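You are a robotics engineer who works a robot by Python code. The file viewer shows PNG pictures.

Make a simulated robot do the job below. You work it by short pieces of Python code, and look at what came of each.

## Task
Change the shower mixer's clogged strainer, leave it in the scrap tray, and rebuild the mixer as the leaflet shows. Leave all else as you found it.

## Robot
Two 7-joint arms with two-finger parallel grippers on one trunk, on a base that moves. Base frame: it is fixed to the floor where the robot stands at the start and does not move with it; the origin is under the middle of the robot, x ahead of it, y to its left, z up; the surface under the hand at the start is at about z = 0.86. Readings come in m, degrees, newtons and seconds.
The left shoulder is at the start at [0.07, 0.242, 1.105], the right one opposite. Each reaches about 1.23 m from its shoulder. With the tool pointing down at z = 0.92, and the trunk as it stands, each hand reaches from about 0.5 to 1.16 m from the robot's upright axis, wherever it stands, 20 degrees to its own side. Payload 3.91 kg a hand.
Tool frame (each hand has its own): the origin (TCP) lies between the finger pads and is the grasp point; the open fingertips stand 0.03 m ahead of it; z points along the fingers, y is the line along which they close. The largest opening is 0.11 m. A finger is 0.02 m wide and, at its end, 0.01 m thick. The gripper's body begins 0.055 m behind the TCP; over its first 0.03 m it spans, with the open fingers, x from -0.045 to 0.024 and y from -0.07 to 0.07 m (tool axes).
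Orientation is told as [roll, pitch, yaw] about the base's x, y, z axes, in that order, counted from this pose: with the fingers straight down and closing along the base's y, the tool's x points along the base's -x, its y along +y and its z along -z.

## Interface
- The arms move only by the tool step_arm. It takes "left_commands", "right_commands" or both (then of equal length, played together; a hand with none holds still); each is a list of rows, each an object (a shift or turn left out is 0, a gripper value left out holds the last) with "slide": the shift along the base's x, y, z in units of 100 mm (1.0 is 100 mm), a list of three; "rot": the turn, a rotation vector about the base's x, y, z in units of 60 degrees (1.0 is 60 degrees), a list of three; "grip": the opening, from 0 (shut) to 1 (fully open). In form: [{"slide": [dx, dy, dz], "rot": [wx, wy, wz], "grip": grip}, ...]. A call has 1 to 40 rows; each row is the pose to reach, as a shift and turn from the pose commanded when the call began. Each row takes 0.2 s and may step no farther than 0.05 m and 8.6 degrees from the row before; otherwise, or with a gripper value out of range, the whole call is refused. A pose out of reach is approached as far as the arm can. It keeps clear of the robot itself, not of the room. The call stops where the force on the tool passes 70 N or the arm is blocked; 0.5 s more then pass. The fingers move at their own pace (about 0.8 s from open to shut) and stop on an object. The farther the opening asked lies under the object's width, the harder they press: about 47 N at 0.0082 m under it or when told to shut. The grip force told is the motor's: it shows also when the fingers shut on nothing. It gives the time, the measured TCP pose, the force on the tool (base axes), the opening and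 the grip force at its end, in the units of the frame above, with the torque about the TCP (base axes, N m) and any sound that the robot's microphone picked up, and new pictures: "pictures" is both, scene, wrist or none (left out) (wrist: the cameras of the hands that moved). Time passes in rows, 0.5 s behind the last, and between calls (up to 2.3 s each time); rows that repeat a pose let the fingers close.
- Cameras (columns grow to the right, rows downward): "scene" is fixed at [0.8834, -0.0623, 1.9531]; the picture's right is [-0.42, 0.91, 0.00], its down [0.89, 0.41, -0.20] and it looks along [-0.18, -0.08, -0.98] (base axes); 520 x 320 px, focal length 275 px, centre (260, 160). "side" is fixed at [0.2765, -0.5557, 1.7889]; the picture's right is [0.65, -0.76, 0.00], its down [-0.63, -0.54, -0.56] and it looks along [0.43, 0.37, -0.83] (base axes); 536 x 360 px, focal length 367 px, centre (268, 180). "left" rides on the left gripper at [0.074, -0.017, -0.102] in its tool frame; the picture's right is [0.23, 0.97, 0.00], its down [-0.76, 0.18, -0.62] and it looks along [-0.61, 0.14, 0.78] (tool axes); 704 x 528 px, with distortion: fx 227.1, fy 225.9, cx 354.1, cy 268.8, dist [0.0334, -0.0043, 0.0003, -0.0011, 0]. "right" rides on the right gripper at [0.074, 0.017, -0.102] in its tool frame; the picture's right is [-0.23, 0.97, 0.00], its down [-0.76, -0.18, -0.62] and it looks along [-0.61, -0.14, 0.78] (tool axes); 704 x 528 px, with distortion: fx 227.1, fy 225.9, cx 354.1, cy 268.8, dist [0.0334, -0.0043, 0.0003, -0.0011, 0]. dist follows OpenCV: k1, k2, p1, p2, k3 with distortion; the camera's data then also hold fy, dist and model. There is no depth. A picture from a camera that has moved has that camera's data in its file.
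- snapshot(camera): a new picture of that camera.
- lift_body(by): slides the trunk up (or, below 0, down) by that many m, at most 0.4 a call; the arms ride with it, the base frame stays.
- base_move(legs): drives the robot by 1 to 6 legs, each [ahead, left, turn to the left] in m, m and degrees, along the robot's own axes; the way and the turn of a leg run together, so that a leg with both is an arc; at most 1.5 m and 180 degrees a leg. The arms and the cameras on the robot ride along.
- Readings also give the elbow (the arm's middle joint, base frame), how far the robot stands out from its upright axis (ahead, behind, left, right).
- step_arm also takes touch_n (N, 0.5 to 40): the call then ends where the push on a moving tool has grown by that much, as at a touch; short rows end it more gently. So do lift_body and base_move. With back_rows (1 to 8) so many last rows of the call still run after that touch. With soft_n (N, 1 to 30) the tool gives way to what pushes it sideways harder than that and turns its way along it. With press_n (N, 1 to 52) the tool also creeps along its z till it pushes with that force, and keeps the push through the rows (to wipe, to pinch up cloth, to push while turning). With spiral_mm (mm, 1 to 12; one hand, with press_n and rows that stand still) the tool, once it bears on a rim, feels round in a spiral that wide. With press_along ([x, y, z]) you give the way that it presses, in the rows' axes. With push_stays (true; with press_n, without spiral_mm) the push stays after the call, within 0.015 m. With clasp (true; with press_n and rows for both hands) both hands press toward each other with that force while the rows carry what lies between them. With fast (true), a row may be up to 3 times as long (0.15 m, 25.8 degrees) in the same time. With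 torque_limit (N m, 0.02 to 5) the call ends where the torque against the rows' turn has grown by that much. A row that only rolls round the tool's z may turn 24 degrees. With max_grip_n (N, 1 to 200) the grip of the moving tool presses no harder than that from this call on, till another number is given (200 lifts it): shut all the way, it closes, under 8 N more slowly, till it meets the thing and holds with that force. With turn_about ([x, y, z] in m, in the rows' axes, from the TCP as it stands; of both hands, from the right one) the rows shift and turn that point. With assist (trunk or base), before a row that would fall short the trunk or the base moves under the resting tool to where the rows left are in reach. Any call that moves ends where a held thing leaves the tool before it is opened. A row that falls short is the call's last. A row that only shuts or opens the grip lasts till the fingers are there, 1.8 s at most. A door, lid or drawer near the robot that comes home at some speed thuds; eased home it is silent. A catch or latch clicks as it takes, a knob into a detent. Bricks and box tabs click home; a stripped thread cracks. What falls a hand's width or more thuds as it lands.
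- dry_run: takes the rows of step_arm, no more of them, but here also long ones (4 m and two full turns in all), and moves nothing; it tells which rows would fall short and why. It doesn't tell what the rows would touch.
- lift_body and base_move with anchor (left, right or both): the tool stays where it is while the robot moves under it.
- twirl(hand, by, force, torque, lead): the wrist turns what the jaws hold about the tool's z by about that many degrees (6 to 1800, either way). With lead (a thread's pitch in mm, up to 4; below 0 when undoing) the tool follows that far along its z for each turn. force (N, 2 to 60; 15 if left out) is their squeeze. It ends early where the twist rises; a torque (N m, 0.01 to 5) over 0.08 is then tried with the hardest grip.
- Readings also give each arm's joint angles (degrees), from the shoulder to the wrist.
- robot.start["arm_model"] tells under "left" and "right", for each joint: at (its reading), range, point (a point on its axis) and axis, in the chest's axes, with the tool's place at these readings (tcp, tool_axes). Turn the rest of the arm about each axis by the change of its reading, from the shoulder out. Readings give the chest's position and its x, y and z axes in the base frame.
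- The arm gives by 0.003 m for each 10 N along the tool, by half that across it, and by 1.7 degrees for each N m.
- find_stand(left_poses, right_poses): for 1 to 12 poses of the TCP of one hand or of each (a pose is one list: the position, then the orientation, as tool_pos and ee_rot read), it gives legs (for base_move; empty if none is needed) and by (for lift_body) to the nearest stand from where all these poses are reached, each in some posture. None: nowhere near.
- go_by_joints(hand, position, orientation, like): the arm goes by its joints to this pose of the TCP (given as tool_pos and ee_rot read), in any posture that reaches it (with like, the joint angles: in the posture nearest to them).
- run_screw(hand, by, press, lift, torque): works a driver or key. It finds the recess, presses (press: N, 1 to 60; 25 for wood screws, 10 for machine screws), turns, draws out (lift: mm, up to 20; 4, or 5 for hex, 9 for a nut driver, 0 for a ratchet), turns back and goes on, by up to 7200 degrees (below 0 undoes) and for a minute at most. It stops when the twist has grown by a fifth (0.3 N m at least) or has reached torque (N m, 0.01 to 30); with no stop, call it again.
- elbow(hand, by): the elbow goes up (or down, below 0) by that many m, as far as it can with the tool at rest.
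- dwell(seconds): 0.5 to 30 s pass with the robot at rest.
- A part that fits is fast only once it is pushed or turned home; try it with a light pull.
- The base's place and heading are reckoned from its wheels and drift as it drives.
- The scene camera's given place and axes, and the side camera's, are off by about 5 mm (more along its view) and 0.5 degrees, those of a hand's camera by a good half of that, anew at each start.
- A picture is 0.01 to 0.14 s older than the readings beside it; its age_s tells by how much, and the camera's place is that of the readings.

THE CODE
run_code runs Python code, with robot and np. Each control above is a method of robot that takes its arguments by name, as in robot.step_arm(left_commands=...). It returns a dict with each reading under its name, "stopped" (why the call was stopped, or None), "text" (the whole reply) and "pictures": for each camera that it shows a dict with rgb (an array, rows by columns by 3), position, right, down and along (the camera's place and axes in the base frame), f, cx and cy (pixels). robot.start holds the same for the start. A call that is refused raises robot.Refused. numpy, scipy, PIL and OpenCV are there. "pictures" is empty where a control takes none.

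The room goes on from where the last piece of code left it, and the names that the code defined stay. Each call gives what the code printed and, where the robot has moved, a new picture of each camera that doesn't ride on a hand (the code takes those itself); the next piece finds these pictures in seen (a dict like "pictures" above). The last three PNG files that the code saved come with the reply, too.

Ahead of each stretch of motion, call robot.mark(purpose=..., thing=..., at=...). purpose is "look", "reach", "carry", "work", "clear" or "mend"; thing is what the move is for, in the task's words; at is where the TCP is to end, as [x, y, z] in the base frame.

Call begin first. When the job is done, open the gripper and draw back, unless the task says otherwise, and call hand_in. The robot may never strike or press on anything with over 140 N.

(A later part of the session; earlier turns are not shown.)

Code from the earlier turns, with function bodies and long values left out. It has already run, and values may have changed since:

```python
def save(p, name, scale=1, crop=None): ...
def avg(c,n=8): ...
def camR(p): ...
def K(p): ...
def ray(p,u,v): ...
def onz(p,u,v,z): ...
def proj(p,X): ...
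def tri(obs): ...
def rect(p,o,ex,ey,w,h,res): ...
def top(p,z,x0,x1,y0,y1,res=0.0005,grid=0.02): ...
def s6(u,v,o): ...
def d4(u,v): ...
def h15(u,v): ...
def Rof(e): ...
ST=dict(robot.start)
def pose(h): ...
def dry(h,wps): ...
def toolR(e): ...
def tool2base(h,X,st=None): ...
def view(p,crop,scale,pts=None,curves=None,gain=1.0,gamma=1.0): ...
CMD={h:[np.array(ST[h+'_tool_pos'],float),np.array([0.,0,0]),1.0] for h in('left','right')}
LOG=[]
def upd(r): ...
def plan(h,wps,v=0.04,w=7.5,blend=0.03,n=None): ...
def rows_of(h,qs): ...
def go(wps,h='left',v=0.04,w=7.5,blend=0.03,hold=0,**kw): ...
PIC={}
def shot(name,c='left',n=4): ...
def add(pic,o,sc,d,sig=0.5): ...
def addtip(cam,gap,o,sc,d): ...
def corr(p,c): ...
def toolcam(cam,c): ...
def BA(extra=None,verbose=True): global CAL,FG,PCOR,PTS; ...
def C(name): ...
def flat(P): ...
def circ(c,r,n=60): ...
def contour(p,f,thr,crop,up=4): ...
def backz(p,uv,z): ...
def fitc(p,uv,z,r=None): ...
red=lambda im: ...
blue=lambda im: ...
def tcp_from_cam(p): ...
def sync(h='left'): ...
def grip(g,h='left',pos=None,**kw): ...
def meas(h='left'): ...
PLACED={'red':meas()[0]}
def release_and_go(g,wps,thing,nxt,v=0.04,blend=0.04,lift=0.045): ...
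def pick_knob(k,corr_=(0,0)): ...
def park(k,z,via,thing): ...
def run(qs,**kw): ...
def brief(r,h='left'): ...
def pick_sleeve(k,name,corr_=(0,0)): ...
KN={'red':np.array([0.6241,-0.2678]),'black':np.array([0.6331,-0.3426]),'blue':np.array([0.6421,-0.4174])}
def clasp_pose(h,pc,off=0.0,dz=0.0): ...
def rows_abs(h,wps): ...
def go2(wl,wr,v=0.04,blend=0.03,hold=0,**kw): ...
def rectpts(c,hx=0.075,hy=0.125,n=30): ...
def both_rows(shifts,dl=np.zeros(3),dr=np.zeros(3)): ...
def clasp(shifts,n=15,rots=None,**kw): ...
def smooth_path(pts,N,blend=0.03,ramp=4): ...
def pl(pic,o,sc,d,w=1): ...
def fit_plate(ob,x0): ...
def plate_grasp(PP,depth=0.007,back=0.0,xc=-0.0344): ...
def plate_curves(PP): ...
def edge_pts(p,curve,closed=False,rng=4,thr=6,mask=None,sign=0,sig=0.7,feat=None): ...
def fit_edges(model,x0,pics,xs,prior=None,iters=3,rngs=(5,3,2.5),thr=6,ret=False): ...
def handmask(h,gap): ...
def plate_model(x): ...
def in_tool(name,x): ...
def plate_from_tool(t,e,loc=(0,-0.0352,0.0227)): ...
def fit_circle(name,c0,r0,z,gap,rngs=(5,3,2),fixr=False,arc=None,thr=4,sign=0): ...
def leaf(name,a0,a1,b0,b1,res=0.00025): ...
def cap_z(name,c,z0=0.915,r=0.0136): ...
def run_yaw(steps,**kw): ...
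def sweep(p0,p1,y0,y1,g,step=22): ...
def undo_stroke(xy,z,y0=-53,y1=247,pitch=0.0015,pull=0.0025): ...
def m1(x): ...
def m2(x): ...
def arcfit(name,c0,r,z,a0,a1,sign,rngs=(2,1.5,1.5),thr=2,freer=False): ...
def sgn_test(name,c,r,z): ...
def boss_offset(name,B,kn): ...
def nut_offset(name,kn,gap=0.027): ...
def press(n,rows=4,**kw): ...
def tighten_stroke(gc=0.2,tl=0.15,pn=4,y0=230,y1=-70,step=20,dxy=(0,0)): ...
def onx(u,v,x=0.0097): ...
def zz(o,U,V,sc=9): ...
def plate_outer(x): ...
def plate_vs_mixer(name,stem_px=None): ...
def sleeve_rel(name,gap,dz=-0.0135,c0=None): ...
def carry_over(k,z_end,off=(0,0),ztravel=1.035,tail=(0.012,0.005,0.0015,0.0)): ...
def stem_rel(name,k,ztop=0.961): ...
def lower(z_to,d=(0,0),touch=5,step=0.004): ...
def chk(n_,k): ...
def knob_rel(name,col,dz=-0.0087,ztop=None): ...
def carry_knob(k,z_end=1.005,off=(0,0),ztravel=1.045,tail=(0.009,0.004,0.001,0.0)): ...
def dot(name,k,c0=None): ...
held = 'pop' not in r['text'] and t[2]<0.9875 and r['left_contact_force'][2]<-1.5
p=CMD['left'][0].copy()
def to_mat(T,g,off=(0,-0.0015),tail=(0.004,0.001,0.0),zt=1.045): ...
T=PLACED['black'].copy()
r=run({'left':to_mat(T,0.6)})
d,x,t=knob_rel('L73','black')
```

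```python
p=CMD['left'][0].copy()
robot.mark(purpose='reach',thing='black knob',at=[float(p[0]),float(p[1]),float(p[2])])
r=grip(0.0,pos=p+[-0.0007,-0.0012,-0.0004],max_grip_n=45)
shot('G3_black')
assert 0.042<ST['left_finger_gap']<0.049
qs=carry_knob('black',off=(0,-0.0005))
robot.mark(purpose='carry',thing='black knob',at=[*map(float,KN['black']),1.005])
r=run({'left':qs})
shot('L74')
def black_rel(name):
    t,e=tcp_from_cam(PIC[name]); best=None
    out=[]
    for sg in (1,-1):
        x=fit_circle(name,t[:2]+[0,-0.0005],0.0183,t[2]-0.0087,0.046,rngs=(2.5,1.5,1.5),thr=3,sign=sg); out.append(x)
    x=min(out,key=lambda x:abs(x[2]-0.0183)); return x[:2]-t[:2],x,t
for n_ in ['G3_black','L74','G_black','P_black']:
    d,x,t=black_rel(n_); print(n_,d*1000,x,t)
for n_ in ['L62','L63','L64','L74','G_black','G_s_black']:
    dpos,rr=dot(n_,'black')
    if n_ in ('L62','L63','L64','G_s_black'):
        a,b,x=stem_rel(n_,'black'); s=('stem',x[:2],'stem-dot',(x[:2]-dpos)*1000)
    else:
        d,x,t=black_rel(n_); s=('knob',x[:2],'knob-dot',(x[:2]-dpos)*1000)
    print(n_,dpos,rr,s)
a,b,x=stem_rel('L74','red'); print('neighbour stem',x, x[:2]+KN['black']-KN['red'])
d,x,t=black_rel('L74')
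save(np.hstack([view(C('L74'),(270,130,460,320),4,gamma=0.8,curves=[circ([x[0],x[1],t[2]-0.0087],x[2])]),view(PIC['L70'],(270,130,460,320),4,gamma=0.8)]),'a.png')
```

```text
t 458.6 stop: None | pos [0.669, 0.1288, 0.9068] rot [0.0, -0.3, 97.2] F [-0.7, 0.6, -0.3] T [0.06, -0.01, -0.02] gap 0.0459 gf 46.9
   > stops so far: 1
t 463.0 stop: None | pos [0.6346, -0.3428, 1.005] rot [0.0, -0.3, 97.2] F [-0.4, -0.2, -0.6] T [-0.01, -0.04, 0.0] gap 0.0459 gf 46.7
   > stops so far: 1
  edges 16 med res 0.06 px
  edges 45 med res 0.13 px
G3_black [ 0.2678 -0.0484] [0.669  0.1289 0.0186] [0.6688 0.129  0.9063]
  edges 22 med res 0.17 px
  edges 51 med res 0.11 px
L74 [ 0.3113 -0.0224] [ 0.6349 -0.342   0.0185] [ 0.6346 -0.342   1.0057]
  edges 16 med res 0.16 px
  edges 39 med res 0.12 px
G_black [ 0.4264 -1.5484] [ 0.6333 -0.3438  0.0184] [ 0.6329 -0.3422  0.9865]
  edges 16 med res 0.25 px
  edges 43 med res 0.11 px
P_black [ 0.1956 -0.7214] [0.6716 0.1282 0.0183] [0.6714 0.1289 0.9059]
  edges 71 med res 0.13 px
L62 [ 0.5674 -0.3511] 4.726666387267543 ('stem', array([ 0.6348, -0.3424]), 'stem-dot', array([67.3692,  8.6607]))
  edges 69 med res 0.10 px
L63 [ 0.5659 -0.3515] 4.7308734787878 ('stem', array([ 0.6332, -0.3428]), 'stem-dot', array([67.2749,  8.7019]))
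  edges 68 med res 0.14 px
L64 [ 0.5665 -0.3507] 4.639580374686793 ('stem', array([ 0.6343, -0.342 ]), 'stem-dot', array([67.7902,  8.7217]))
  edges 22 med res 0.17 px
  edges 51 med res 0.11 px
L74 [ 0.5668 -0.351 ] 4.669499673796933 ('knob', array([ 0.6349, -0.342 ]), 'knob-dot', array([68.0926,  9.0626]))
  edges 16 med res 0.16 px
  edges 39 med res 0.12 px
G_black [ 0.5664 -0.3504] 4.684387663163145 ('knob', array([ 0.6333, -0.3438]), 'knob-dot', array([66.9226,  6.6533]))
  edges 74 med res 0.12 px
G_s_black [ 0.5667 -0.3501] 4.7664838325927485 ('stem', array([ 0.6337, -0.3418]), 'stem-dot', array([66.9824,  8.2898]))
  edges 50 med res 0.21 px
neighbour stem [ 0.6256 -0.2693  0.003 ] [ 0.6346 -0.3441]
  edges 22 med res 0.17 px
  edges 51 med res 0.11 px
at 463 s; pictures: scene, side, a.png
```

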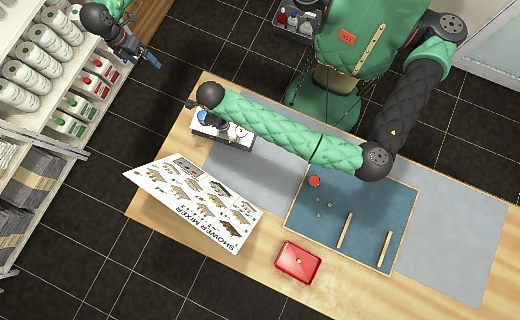

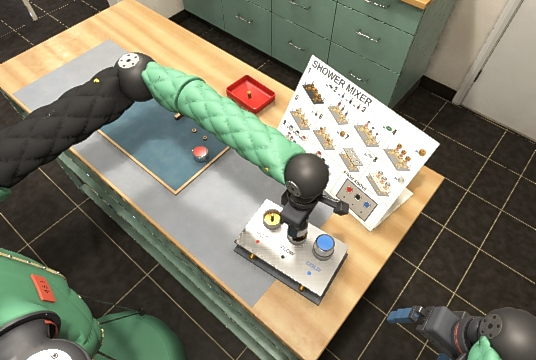

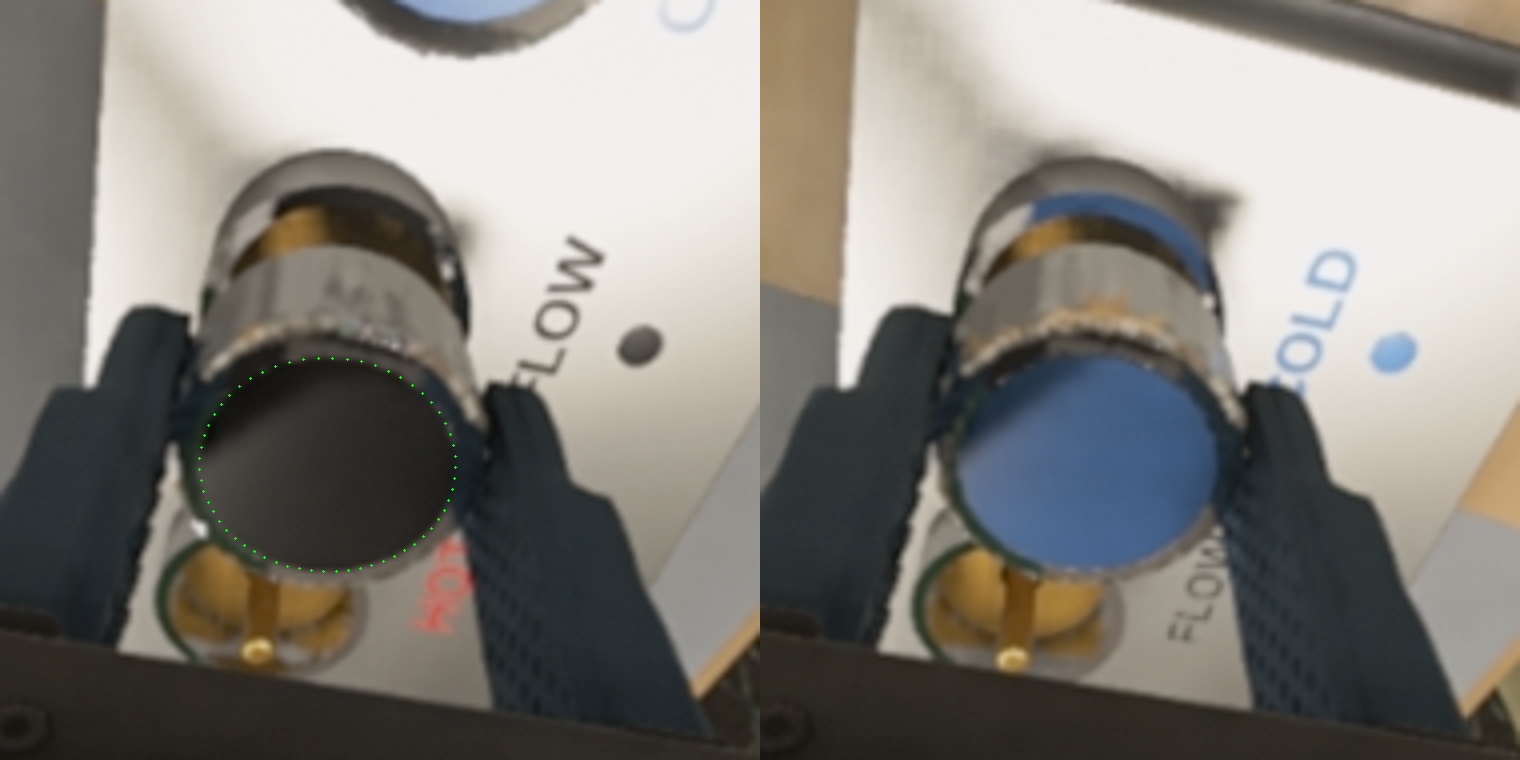

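```python
robot.mark(purpose='carry',thing='black knob',at=[*map(float,KN['black']),0.9865])
p,e,g=CMD['left']; p=p.copy(); dxy=np.array([-0.0006,-0.0015])
qs=[np.r_[p[:2]+dxy,z,e,g] for z in (1.003,0.999,0.995,0.991,0.988,0.985)]
r=run({'left':qs},touch_n=5)
shot('L75'); d,x,t=black_rel('L75'); dpos,_=dot('L75','black'); print(d*1000,x,t,(x[:2]-dpos)*1000)
save(np.hstack([view(PIC[k],(250,100,480,330),3.3,gamma=0.9) for k in ['L75','G_black']]),'a.png')
```

```text
t 464.6 stop: None | pos [0.6338, -0.3429, 0.9852] rot [0.0, -0.3, 97.2] F [-0.2, 0.3, -0.1] T [0.01, -0.03, 0.0] gap 0.0459 gf 46.6
   > stops so far: 1
  edges 27 med res 0.22 px
  edges 46 med res 0.16 px
[ 0.2174 -0.0209] [ 0.6333 -0.3436  0.0185] [ 0.6331 -0.3436  0.9867] [67.5518  7.4622]
at 465 s; pictures: scene, side, a.png
```

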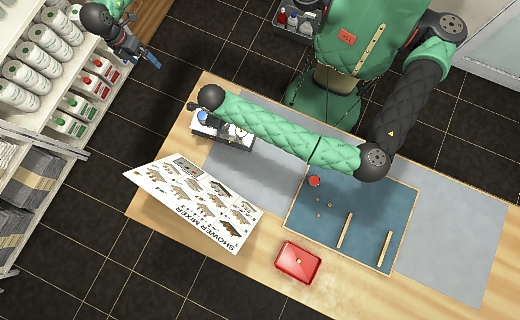

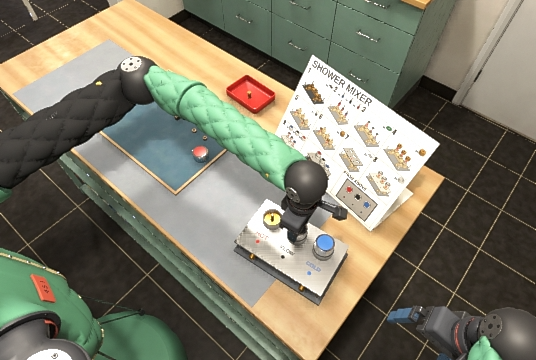

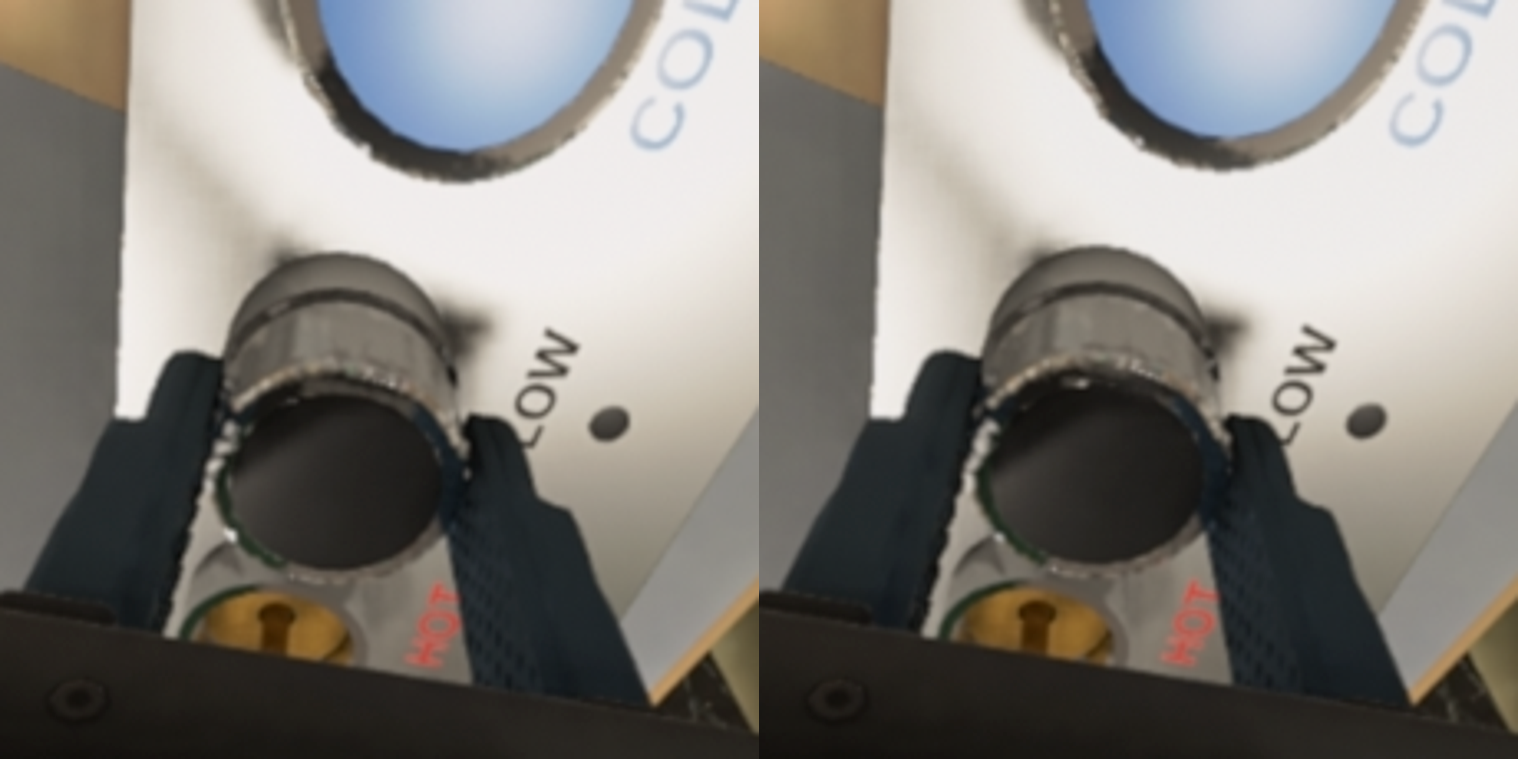

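```python
robot.mark(purpose='work',thing='black knob',at=[*map(float,KN['black']),0.985])
p,e,g=CMD['left']; p=p.copy()
r=run({'left':[np.r_[p[:2],p[2]-dz,e,g] for dz in (0.0015,0.003,0.004)]},touch_n=7)
print(meas())
```

```text
t 465.8 stop: stopped in row 3 (left hand): the force on the tool changed by as much as was asked; the commanded pose now lies on the row's line, as far along as the tool got | pos [0.6341, -0.3434, 0.9853] rot [0.0, -0.4, 97.2] F [1.5, 1.9, 0.7] T [0.06, -0.04, -0.01] gap 0.0459 gf 47.3
   > heard: snap
   > stops so far: 1
(array([ 0.6336, -0.3439,  0.9865]), array([-0.0402, -0.3388, 97.1057]))
at 466 s; pictures: scene, side
```

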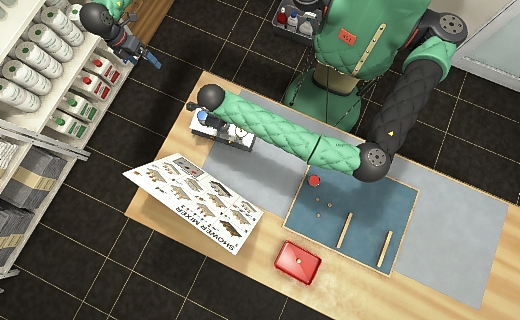

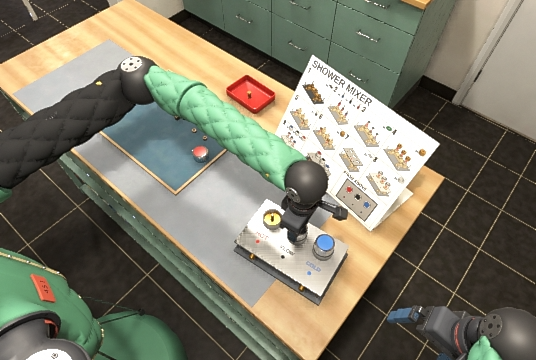

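```python
def pull_test(thing):
    p=CMD['left'][0]
    robot.mark(purpose='work',thing=thing,at=[float(p[0]),float(p[1]),float(p[2]+0.001)])
    z0=meas()[0][2]
    r=robot.step_arm(left_commands=[{'slide':[0,0,z]} for z in (0.012,0.02,0.026,0.026,0.026)],touch_n=4); upd(r); brief(r); mf=r.get('left_mean force'); print(mf)
    t,e=meas(); print(z0,t)
    return ('pop' not in r['text']) and t[2]-z0<0.0013 and (bool(r['stopped']) or (mf is not None and mf[2]<-2)), t
ok,t=pull_test('black knob'); print(ok)
if ok:
    CMD['left'][0]=t.copy(); p=t
    robot.mark(purpose='clear',thing='black knob',at=[float(p[0]),float(p[1]),1.03])
    r=grip(0.6); shot('L76')
    T=PLACED['red'].copy()
    robot.mark(purpose='reach',thing='red knob',at=list(map(float,T)))
    r=run({'left':to_mat(T,0.6,off=(0,-0.0018))})
    shot('L77'); d,x,t=knob_rel('L77','red'); print(d*1000,x,t)
    save(np.hstack([view(C('L77'),(270,150,440,320),4.5,gamma=0.8,curves=[circ([x[0],x[1],t[2]-0.0087],x[2])]),view(PIC['L69'],(270,150,440,320),4.5,gamma=0.8)]),'a.png')
    shot('R77','right'); PCOR['R77']=PCOR['R18']; save(view(PIC['R77'],(430,40,704,280),4),'b.png')
```

```text
t 467.4 stop: stopped in row 5 (left hand): the force on the tool changed by as much as was asked; the commanded pose now lies on the row's line, as far along as the tool got | pos [0.6331, -0.3438, 0.9849] rot [-0.2, -0.3, 97.1] F [2.5, -0.2, -0.4] T [-0.07, -0.04, -0.03] gap 0.0459 gf 46.6
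   > stops so far: 1
[3.08, 3.62, -3.0]
0.9865140066 [ 0.6329 -0.3442  0.9863]
True
t 468.2 stop: None | pos [0.6327, -0.3445, 0.9859] rot [-0.1, -0.4, 97.1] F [-0.5, -0.4, -0.2] T [-0.02, -0.01, -0.04] gap 0.0658 gf 0.2
   > stops so far: 1
t 472.3 stop: None | pos [0.6735, 0.0646, 0.9058] rot [-0.1, -0.3, 97.1] F [-1.0, 0.0, 0.5] T [0.02, 0.01, -0.02] gap 0.0658 gf 0.0
   > stops so far: 1
[0.5497 0.6176] [0.6741 0.0647 0.0186] [0.6736 0.0641 0.9073]
at 472 s; pictures: scene, side, a.png, b.png
```

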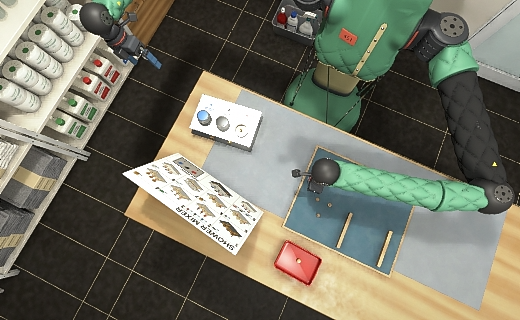

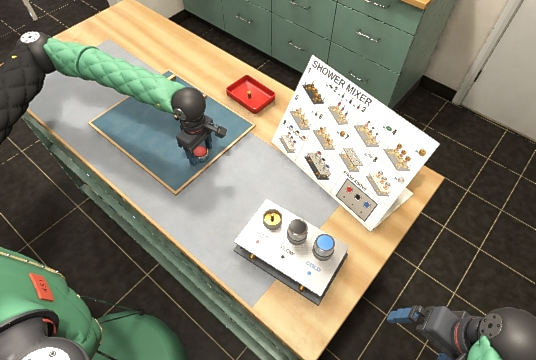

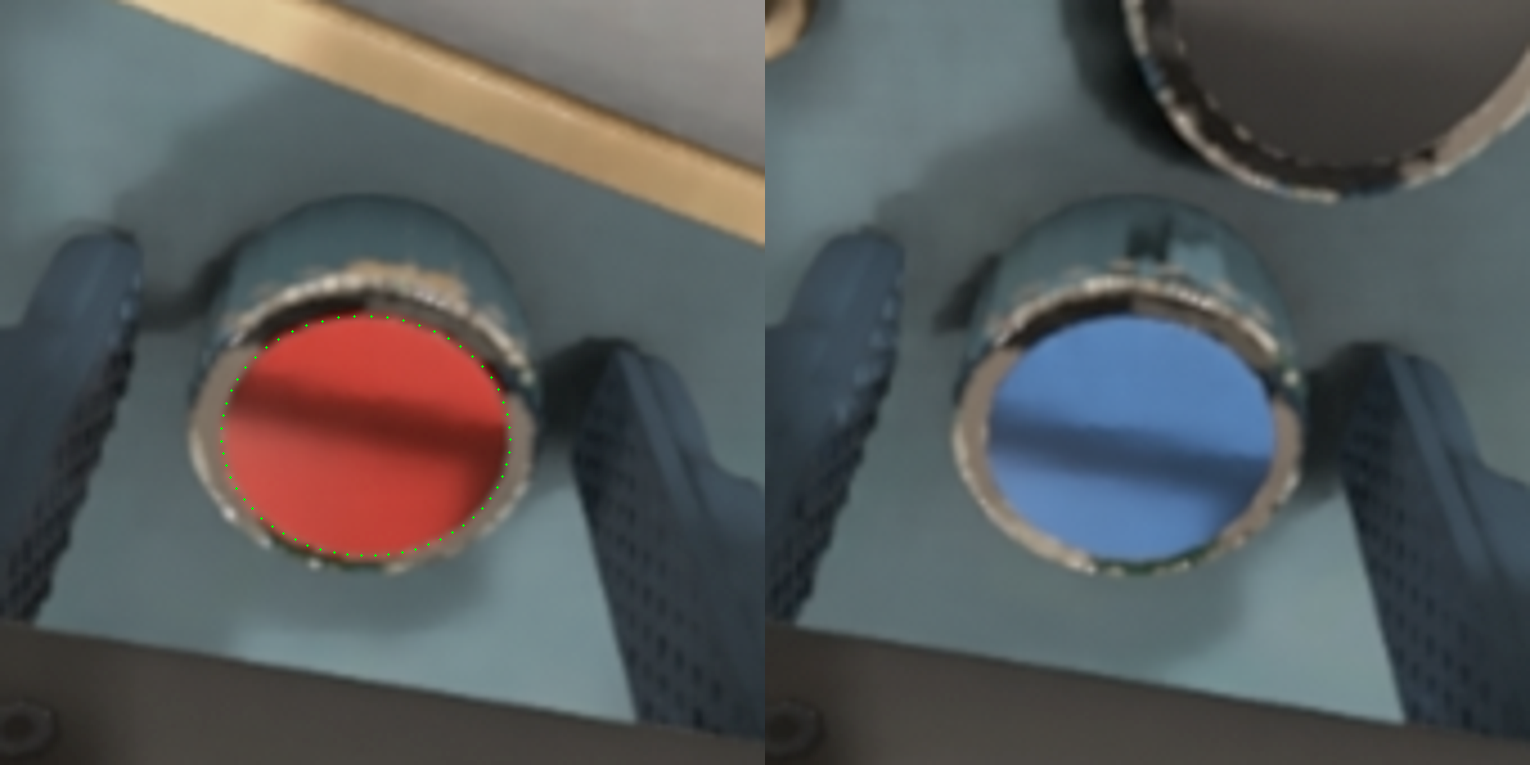

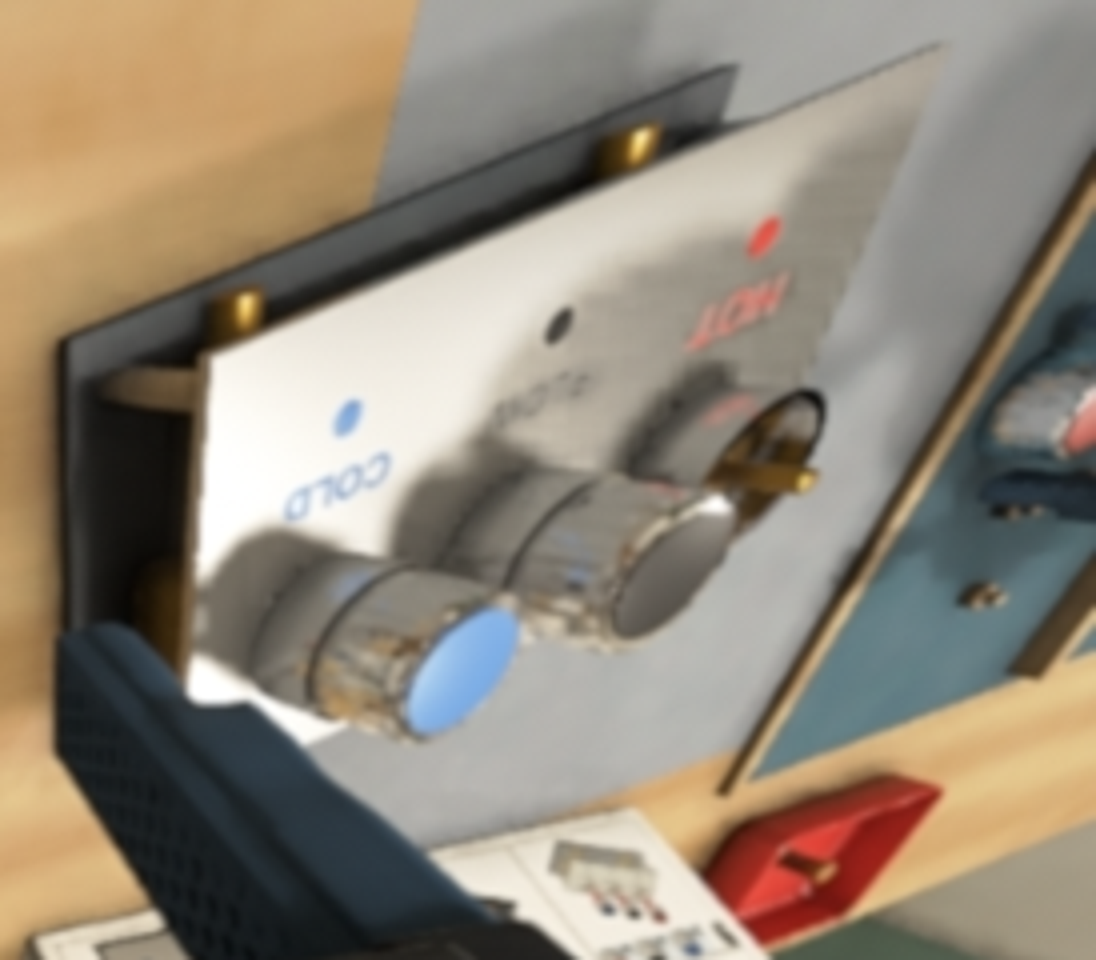

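```python
p=CMD['left'][0].copy()
robot.mark(purpose='reach',thing='red knob',at=[float(p[0]),float(p[1]),float(p[2])])
r=grip(0.0,max_grip_n=45)
shot('G3_red')
assert 0.042<ST['left_finger_gap']<0.049
qs=carry_knob('red',off=(0,-0.0012))
robot.mark(purpose='carry',thing='red knob',at=[*map(float,KN['red']),1.005])
r=run({'left':qs})
shot('L78')
for n_ in ['L66','L67','L68','L78','L3','G_s_red']:
    dpos,rr=dot(n_,'red')
    if n_ in ('L66','L67','L68','G_s_red'):
        a,b,x=stem_rel(n_,'red'); s=('stem',x[:2],'stem-dot',(x[:2]-dpos)*1000)
    else:
        d,x,t=knob_rel(n_,'red'); s=('knob',d*1000,x,'knob-dot',(x[:2]-dpos)*1000)
    print(n_,dpos,rr,s)
d,x,t=knob_rel('L78','red')
save(np.hstack([view(C('L78'),(270,130,460,320),4,gamma=0.8,curves=[circ([x[0],x[1],t[2]-0.0087],x[2])]),view(PIC['L70'],(270,130,460,320),4,gamma=0.8)]),'a.png')
```

```text
t 473.4 stop: None | pos [0.6735, 0.0631, 0.9064] rot [0.1, -0.7, 97.1] F [-0.3, 0.1, 0.0] T [-0.01, 0.0, 0.0] gap 0.0461 gf 46.5
   > stops so far: 1
t 477.2 stop: None | pos [0.624, -0.2675, 1.0052] rot [0.0, -0.4, 97.2] F [0.3, 0.0, -0.5] T [-0.01, -0.02, 0.03] gap 0.0461 gf 46.7
   > stops so far: 1
  edges 67 med res 0.16 px
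L66 [ 0.5579 -0.277 ] 4.71824095028845 ('stem', array([ 0.6253, -0.2685]), 'stem-dot', array([67.4385,  8.5313]))
  edges 69 med res 0.09 px
L67 [ 0.5569 -0.2762] 4.834861142434406 ('stem', array([ 0.6251, -0.2675]), 'stem-dot', array([68.2101,  8.6842]))
  edges 65 med res 0.09 px
L68 [ 0.5569 -0.2754] 4.789384738473139 ('stem', array([ 0.625 , -0.2666]), 'stem-dot', array([68.1672,  8.7847]))
L78 [ 0.5564 -0.2775] 4.688632691368353 ('knob', array([0.1401, 1.5966]), array([ 0.6255, -0.2677,  0.0183]), 'knob-dot', array([69.0497,  9.8182]))
L3 [ 0.5574 -0.2759] 4.758128902711875 ('knob', array([0.2298, 0.5827]), array([ 0.6242, -0.2689,  0.0183]), 'knob-dot', array([66.7983,  7.0123]))
  edges 68 med res 0.06 px
G_s_red [ 0.5565 -0.2767] 4.824563236935515 ('stem', array([ 0.6232, -0.2687]), 'stem-dot', array([66.6526,  8.0275]))
at 477 s; pictures: scene, side, a.png
```

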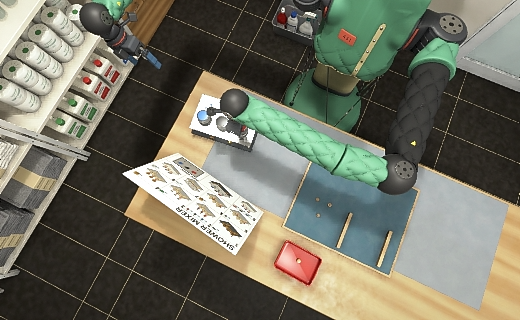

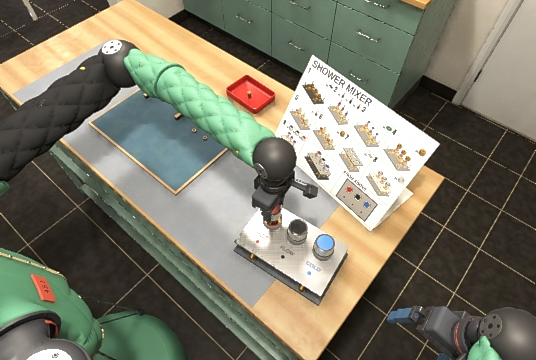

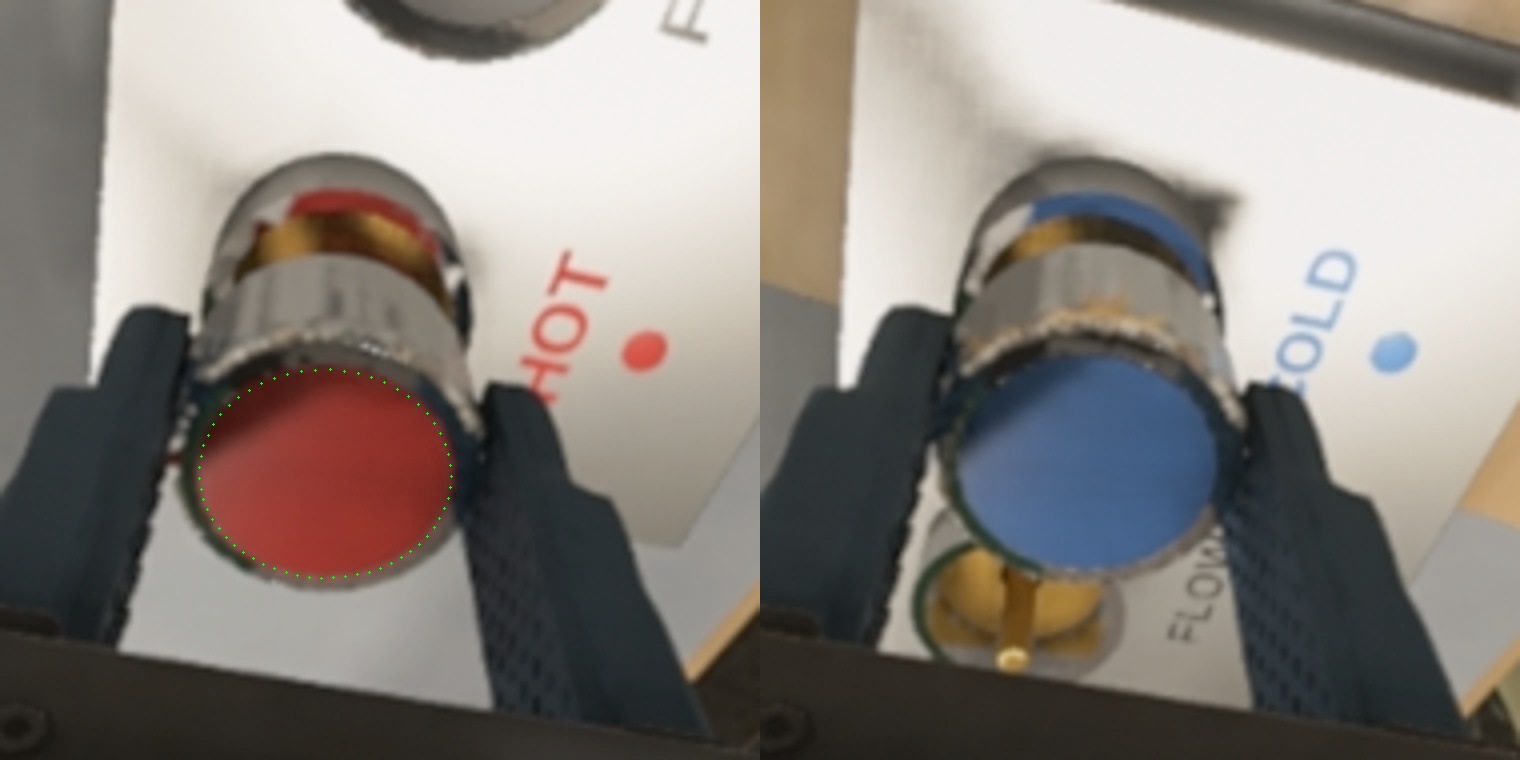

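```python
robot.mark(purpose='carry',thing='red knob',at=[*map(float,KN['red']),0.986])
p,e,g=CMD['left']; p=p.copy(); dxy=np.array([-0.0008,-0.0019])
qs=[np.r_[p[:2]+dxy,z,e,g] for z in (1.003,0.999,0.995,0.991,0.987,0.9845,0.9825,0.981)]
r=run({'left':qs},touch_n=7); rtxt=r['text']
shot('L79'); d,x,t=knob_rel('L79','red'); dpos,_=dot('L79','red'); print(d*1000,x,t,(x[:2]-dpos)*1000)
save(np.hstack([view(PIC[k],(250,100,480,330),3.3,gamma=0.9) for k in ['L79','L3']]),'a.png')
```

```text
t 479.2 stop: stopped in row 8 (left hand): the force on the tool changed by as much as was asked; the commanded pose now lies on the row's line, as far along as the tool got | pos [0.6236, -0.2713, 0.9858] rot [-0.2, -0.4, 97.3] F [4.1, 0.3, 0.2] T [0.01, -0.11, -0.02] gap 0.0461 gf 46.7
   > heard: snap
   > stops so far: 1
[0.2246 1.6212] [ 0.6232 -0.2685  0.0183] [ 0.623  -0.2701  0.9867] [67.8301  7.8885]
at 479 s; pictures: scene, side, a.png
```

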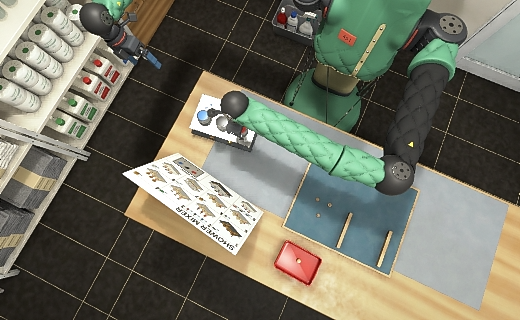

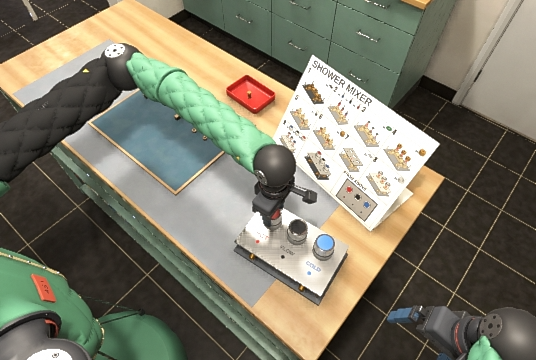

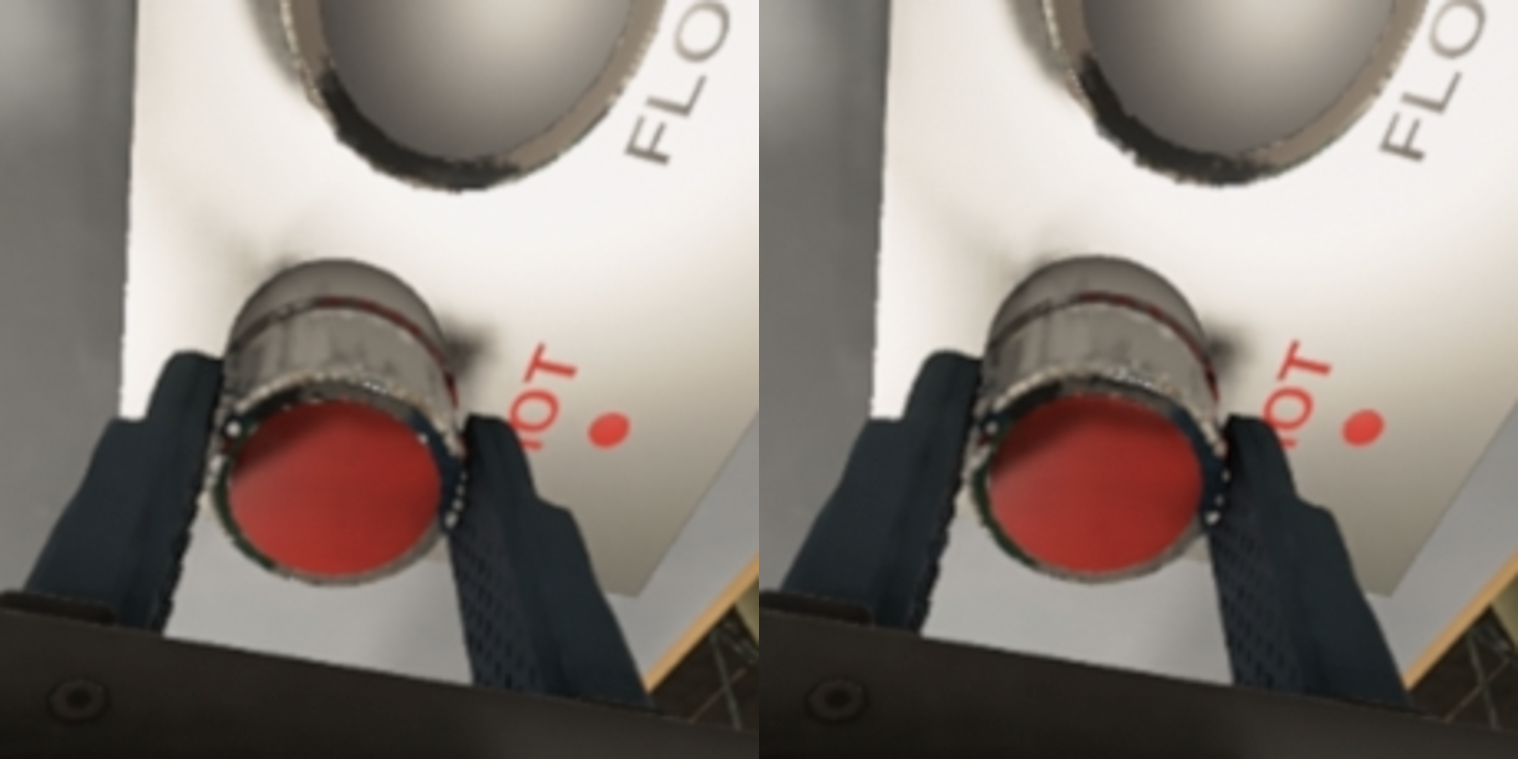

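```python
ok,t=pull_test('red knob'); print(ok)
if ok:
    CMD['left'][0]=t.copy(); p=t
    robot.mark(purpose='clear',thing='red knob',at=[0.58,0.02,1.09])
    r=grip(0.6)
    r=go([([p[0],p[1],1.06],[0,0,97],0.8),([0.58,0.02,1.09],[0,0,97],1.0)],v=0.04,blend=0.03)
    shot('S80','scene'); shot('D80','side'); shot('R80','right'); shot('L80'); PCOR['R80']=PCOR['R18']
    save(np.vstack([np.hstack([view(PIC[k],(60,40,460,320),2) for k in ['side0','D80']]),np.hstack([view(PIC[k],(100,40,500,320),2) for k in ['scene0','S80']])]),'a.png')
    save(view(PIC['R80'],(430,40,704,280),4),'b.png')
    save(np.hstack([view(PIC[k],(220,185,365,315),5.5) for k in ['side0','D80']]),'c.png')
```

```text
t 480.2 stop: stopped in row 2 (left hand): the force on the tool changed by as much as was asked; the commanded pose now lies on the row's line, as far along as the tool got | pos [0.6234, -0.2712, 0.9858] rot [-0.2, -0.4, 97.3] F [3.6, -0.8, -0.9] T [-0.01, -0.03, -0.02] gap 0.0461 gf 47.1
   > stops so far: 1
None
0.98627043562 [ 0.6231 -0.2706  0.9863]
True
t 480.9 stop: None | pos [0.6209, -0.2698, 0.9871] rot [-0.2, -0.4, 97.3] F [0.0, 0.6, -0.1] T [-0.02, -0.02, 0.02] gap 0.0657 gf 0.0
   > stops so far: 1
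t 483.6 stop: None | pos [0.5812, 0.0172, 1.0915] rot [0.0, -0.1, 97.1] F [0.0, -0.1, -0.2] T [-0.02, 0.0, -0.01] gap 0.1098 gf 0.1
   > stops so far: 1
at 484 s; pictures: scene, side, a.png, b.png, c.png
```

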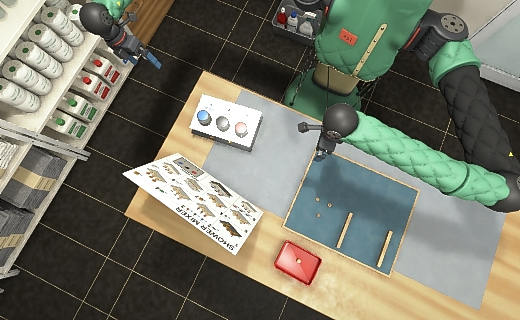

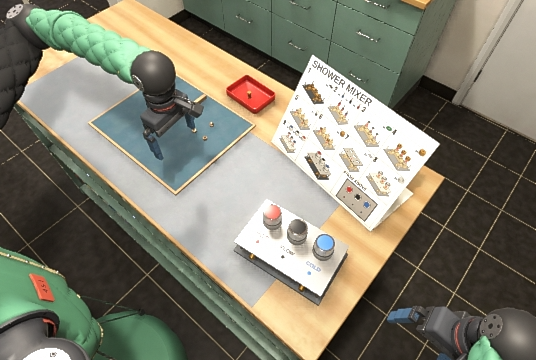

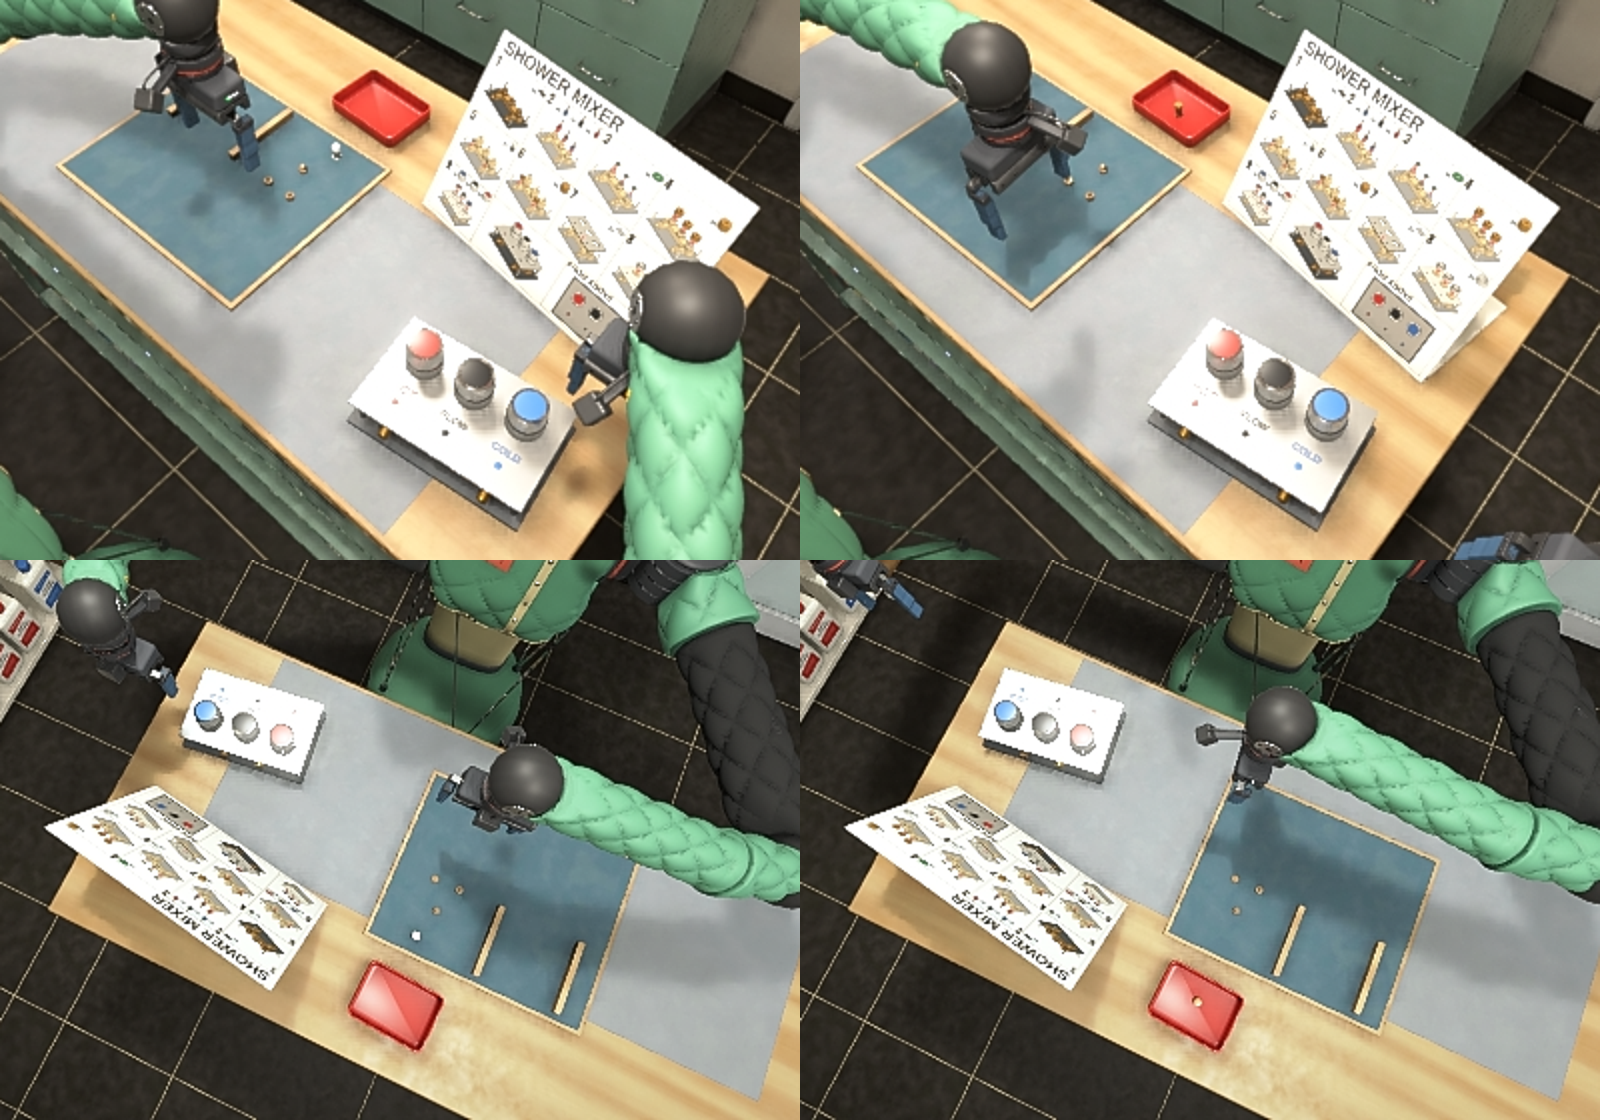

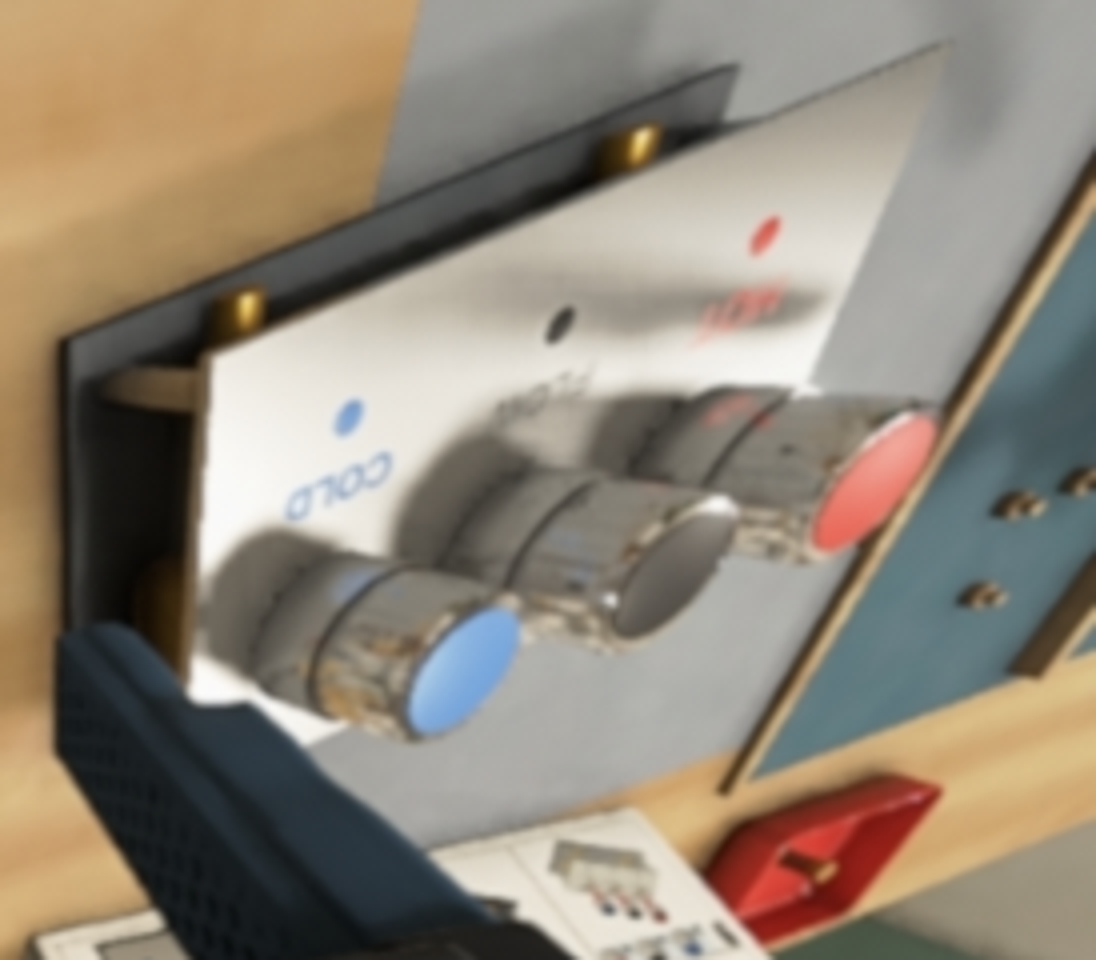

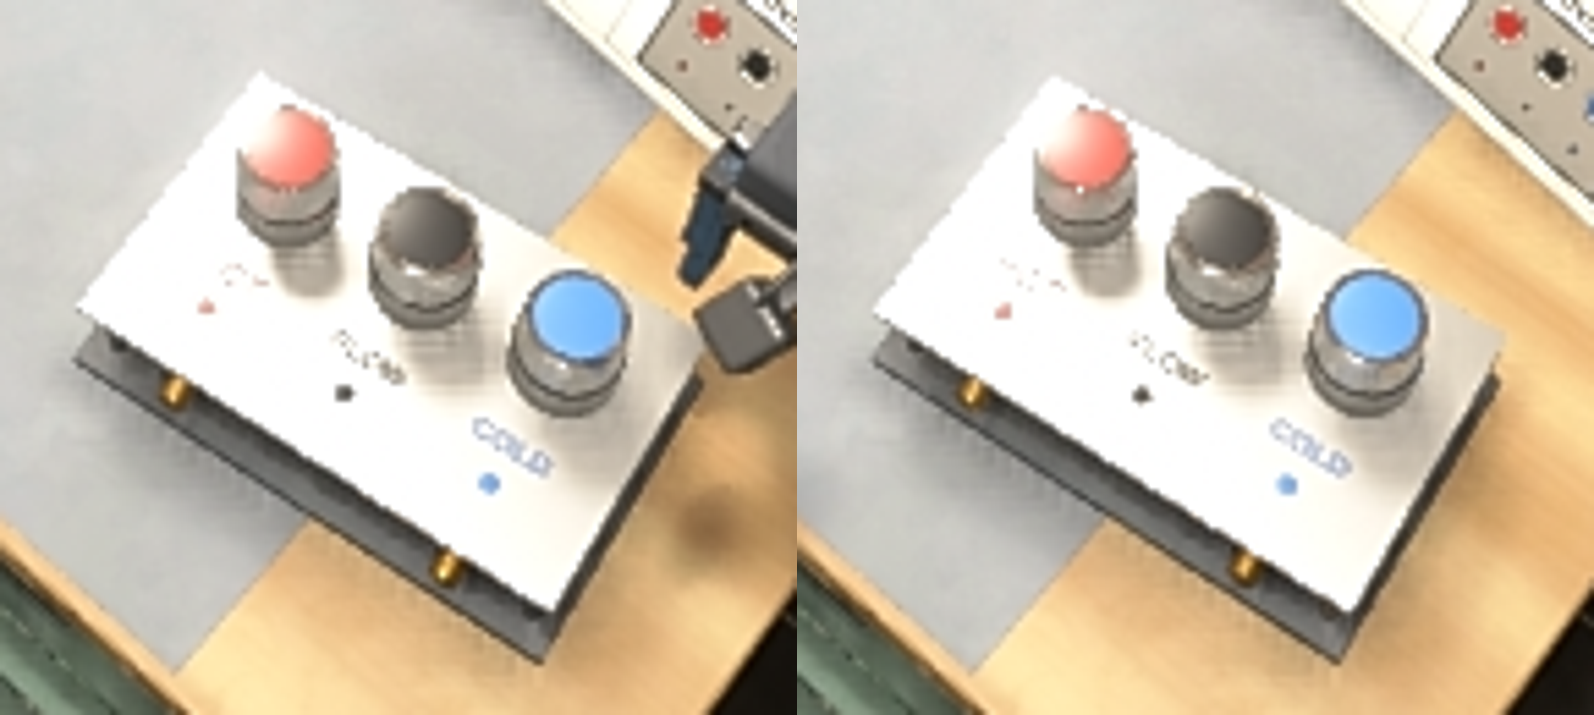

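Request:
hand_in()

```text
Handed in.
```

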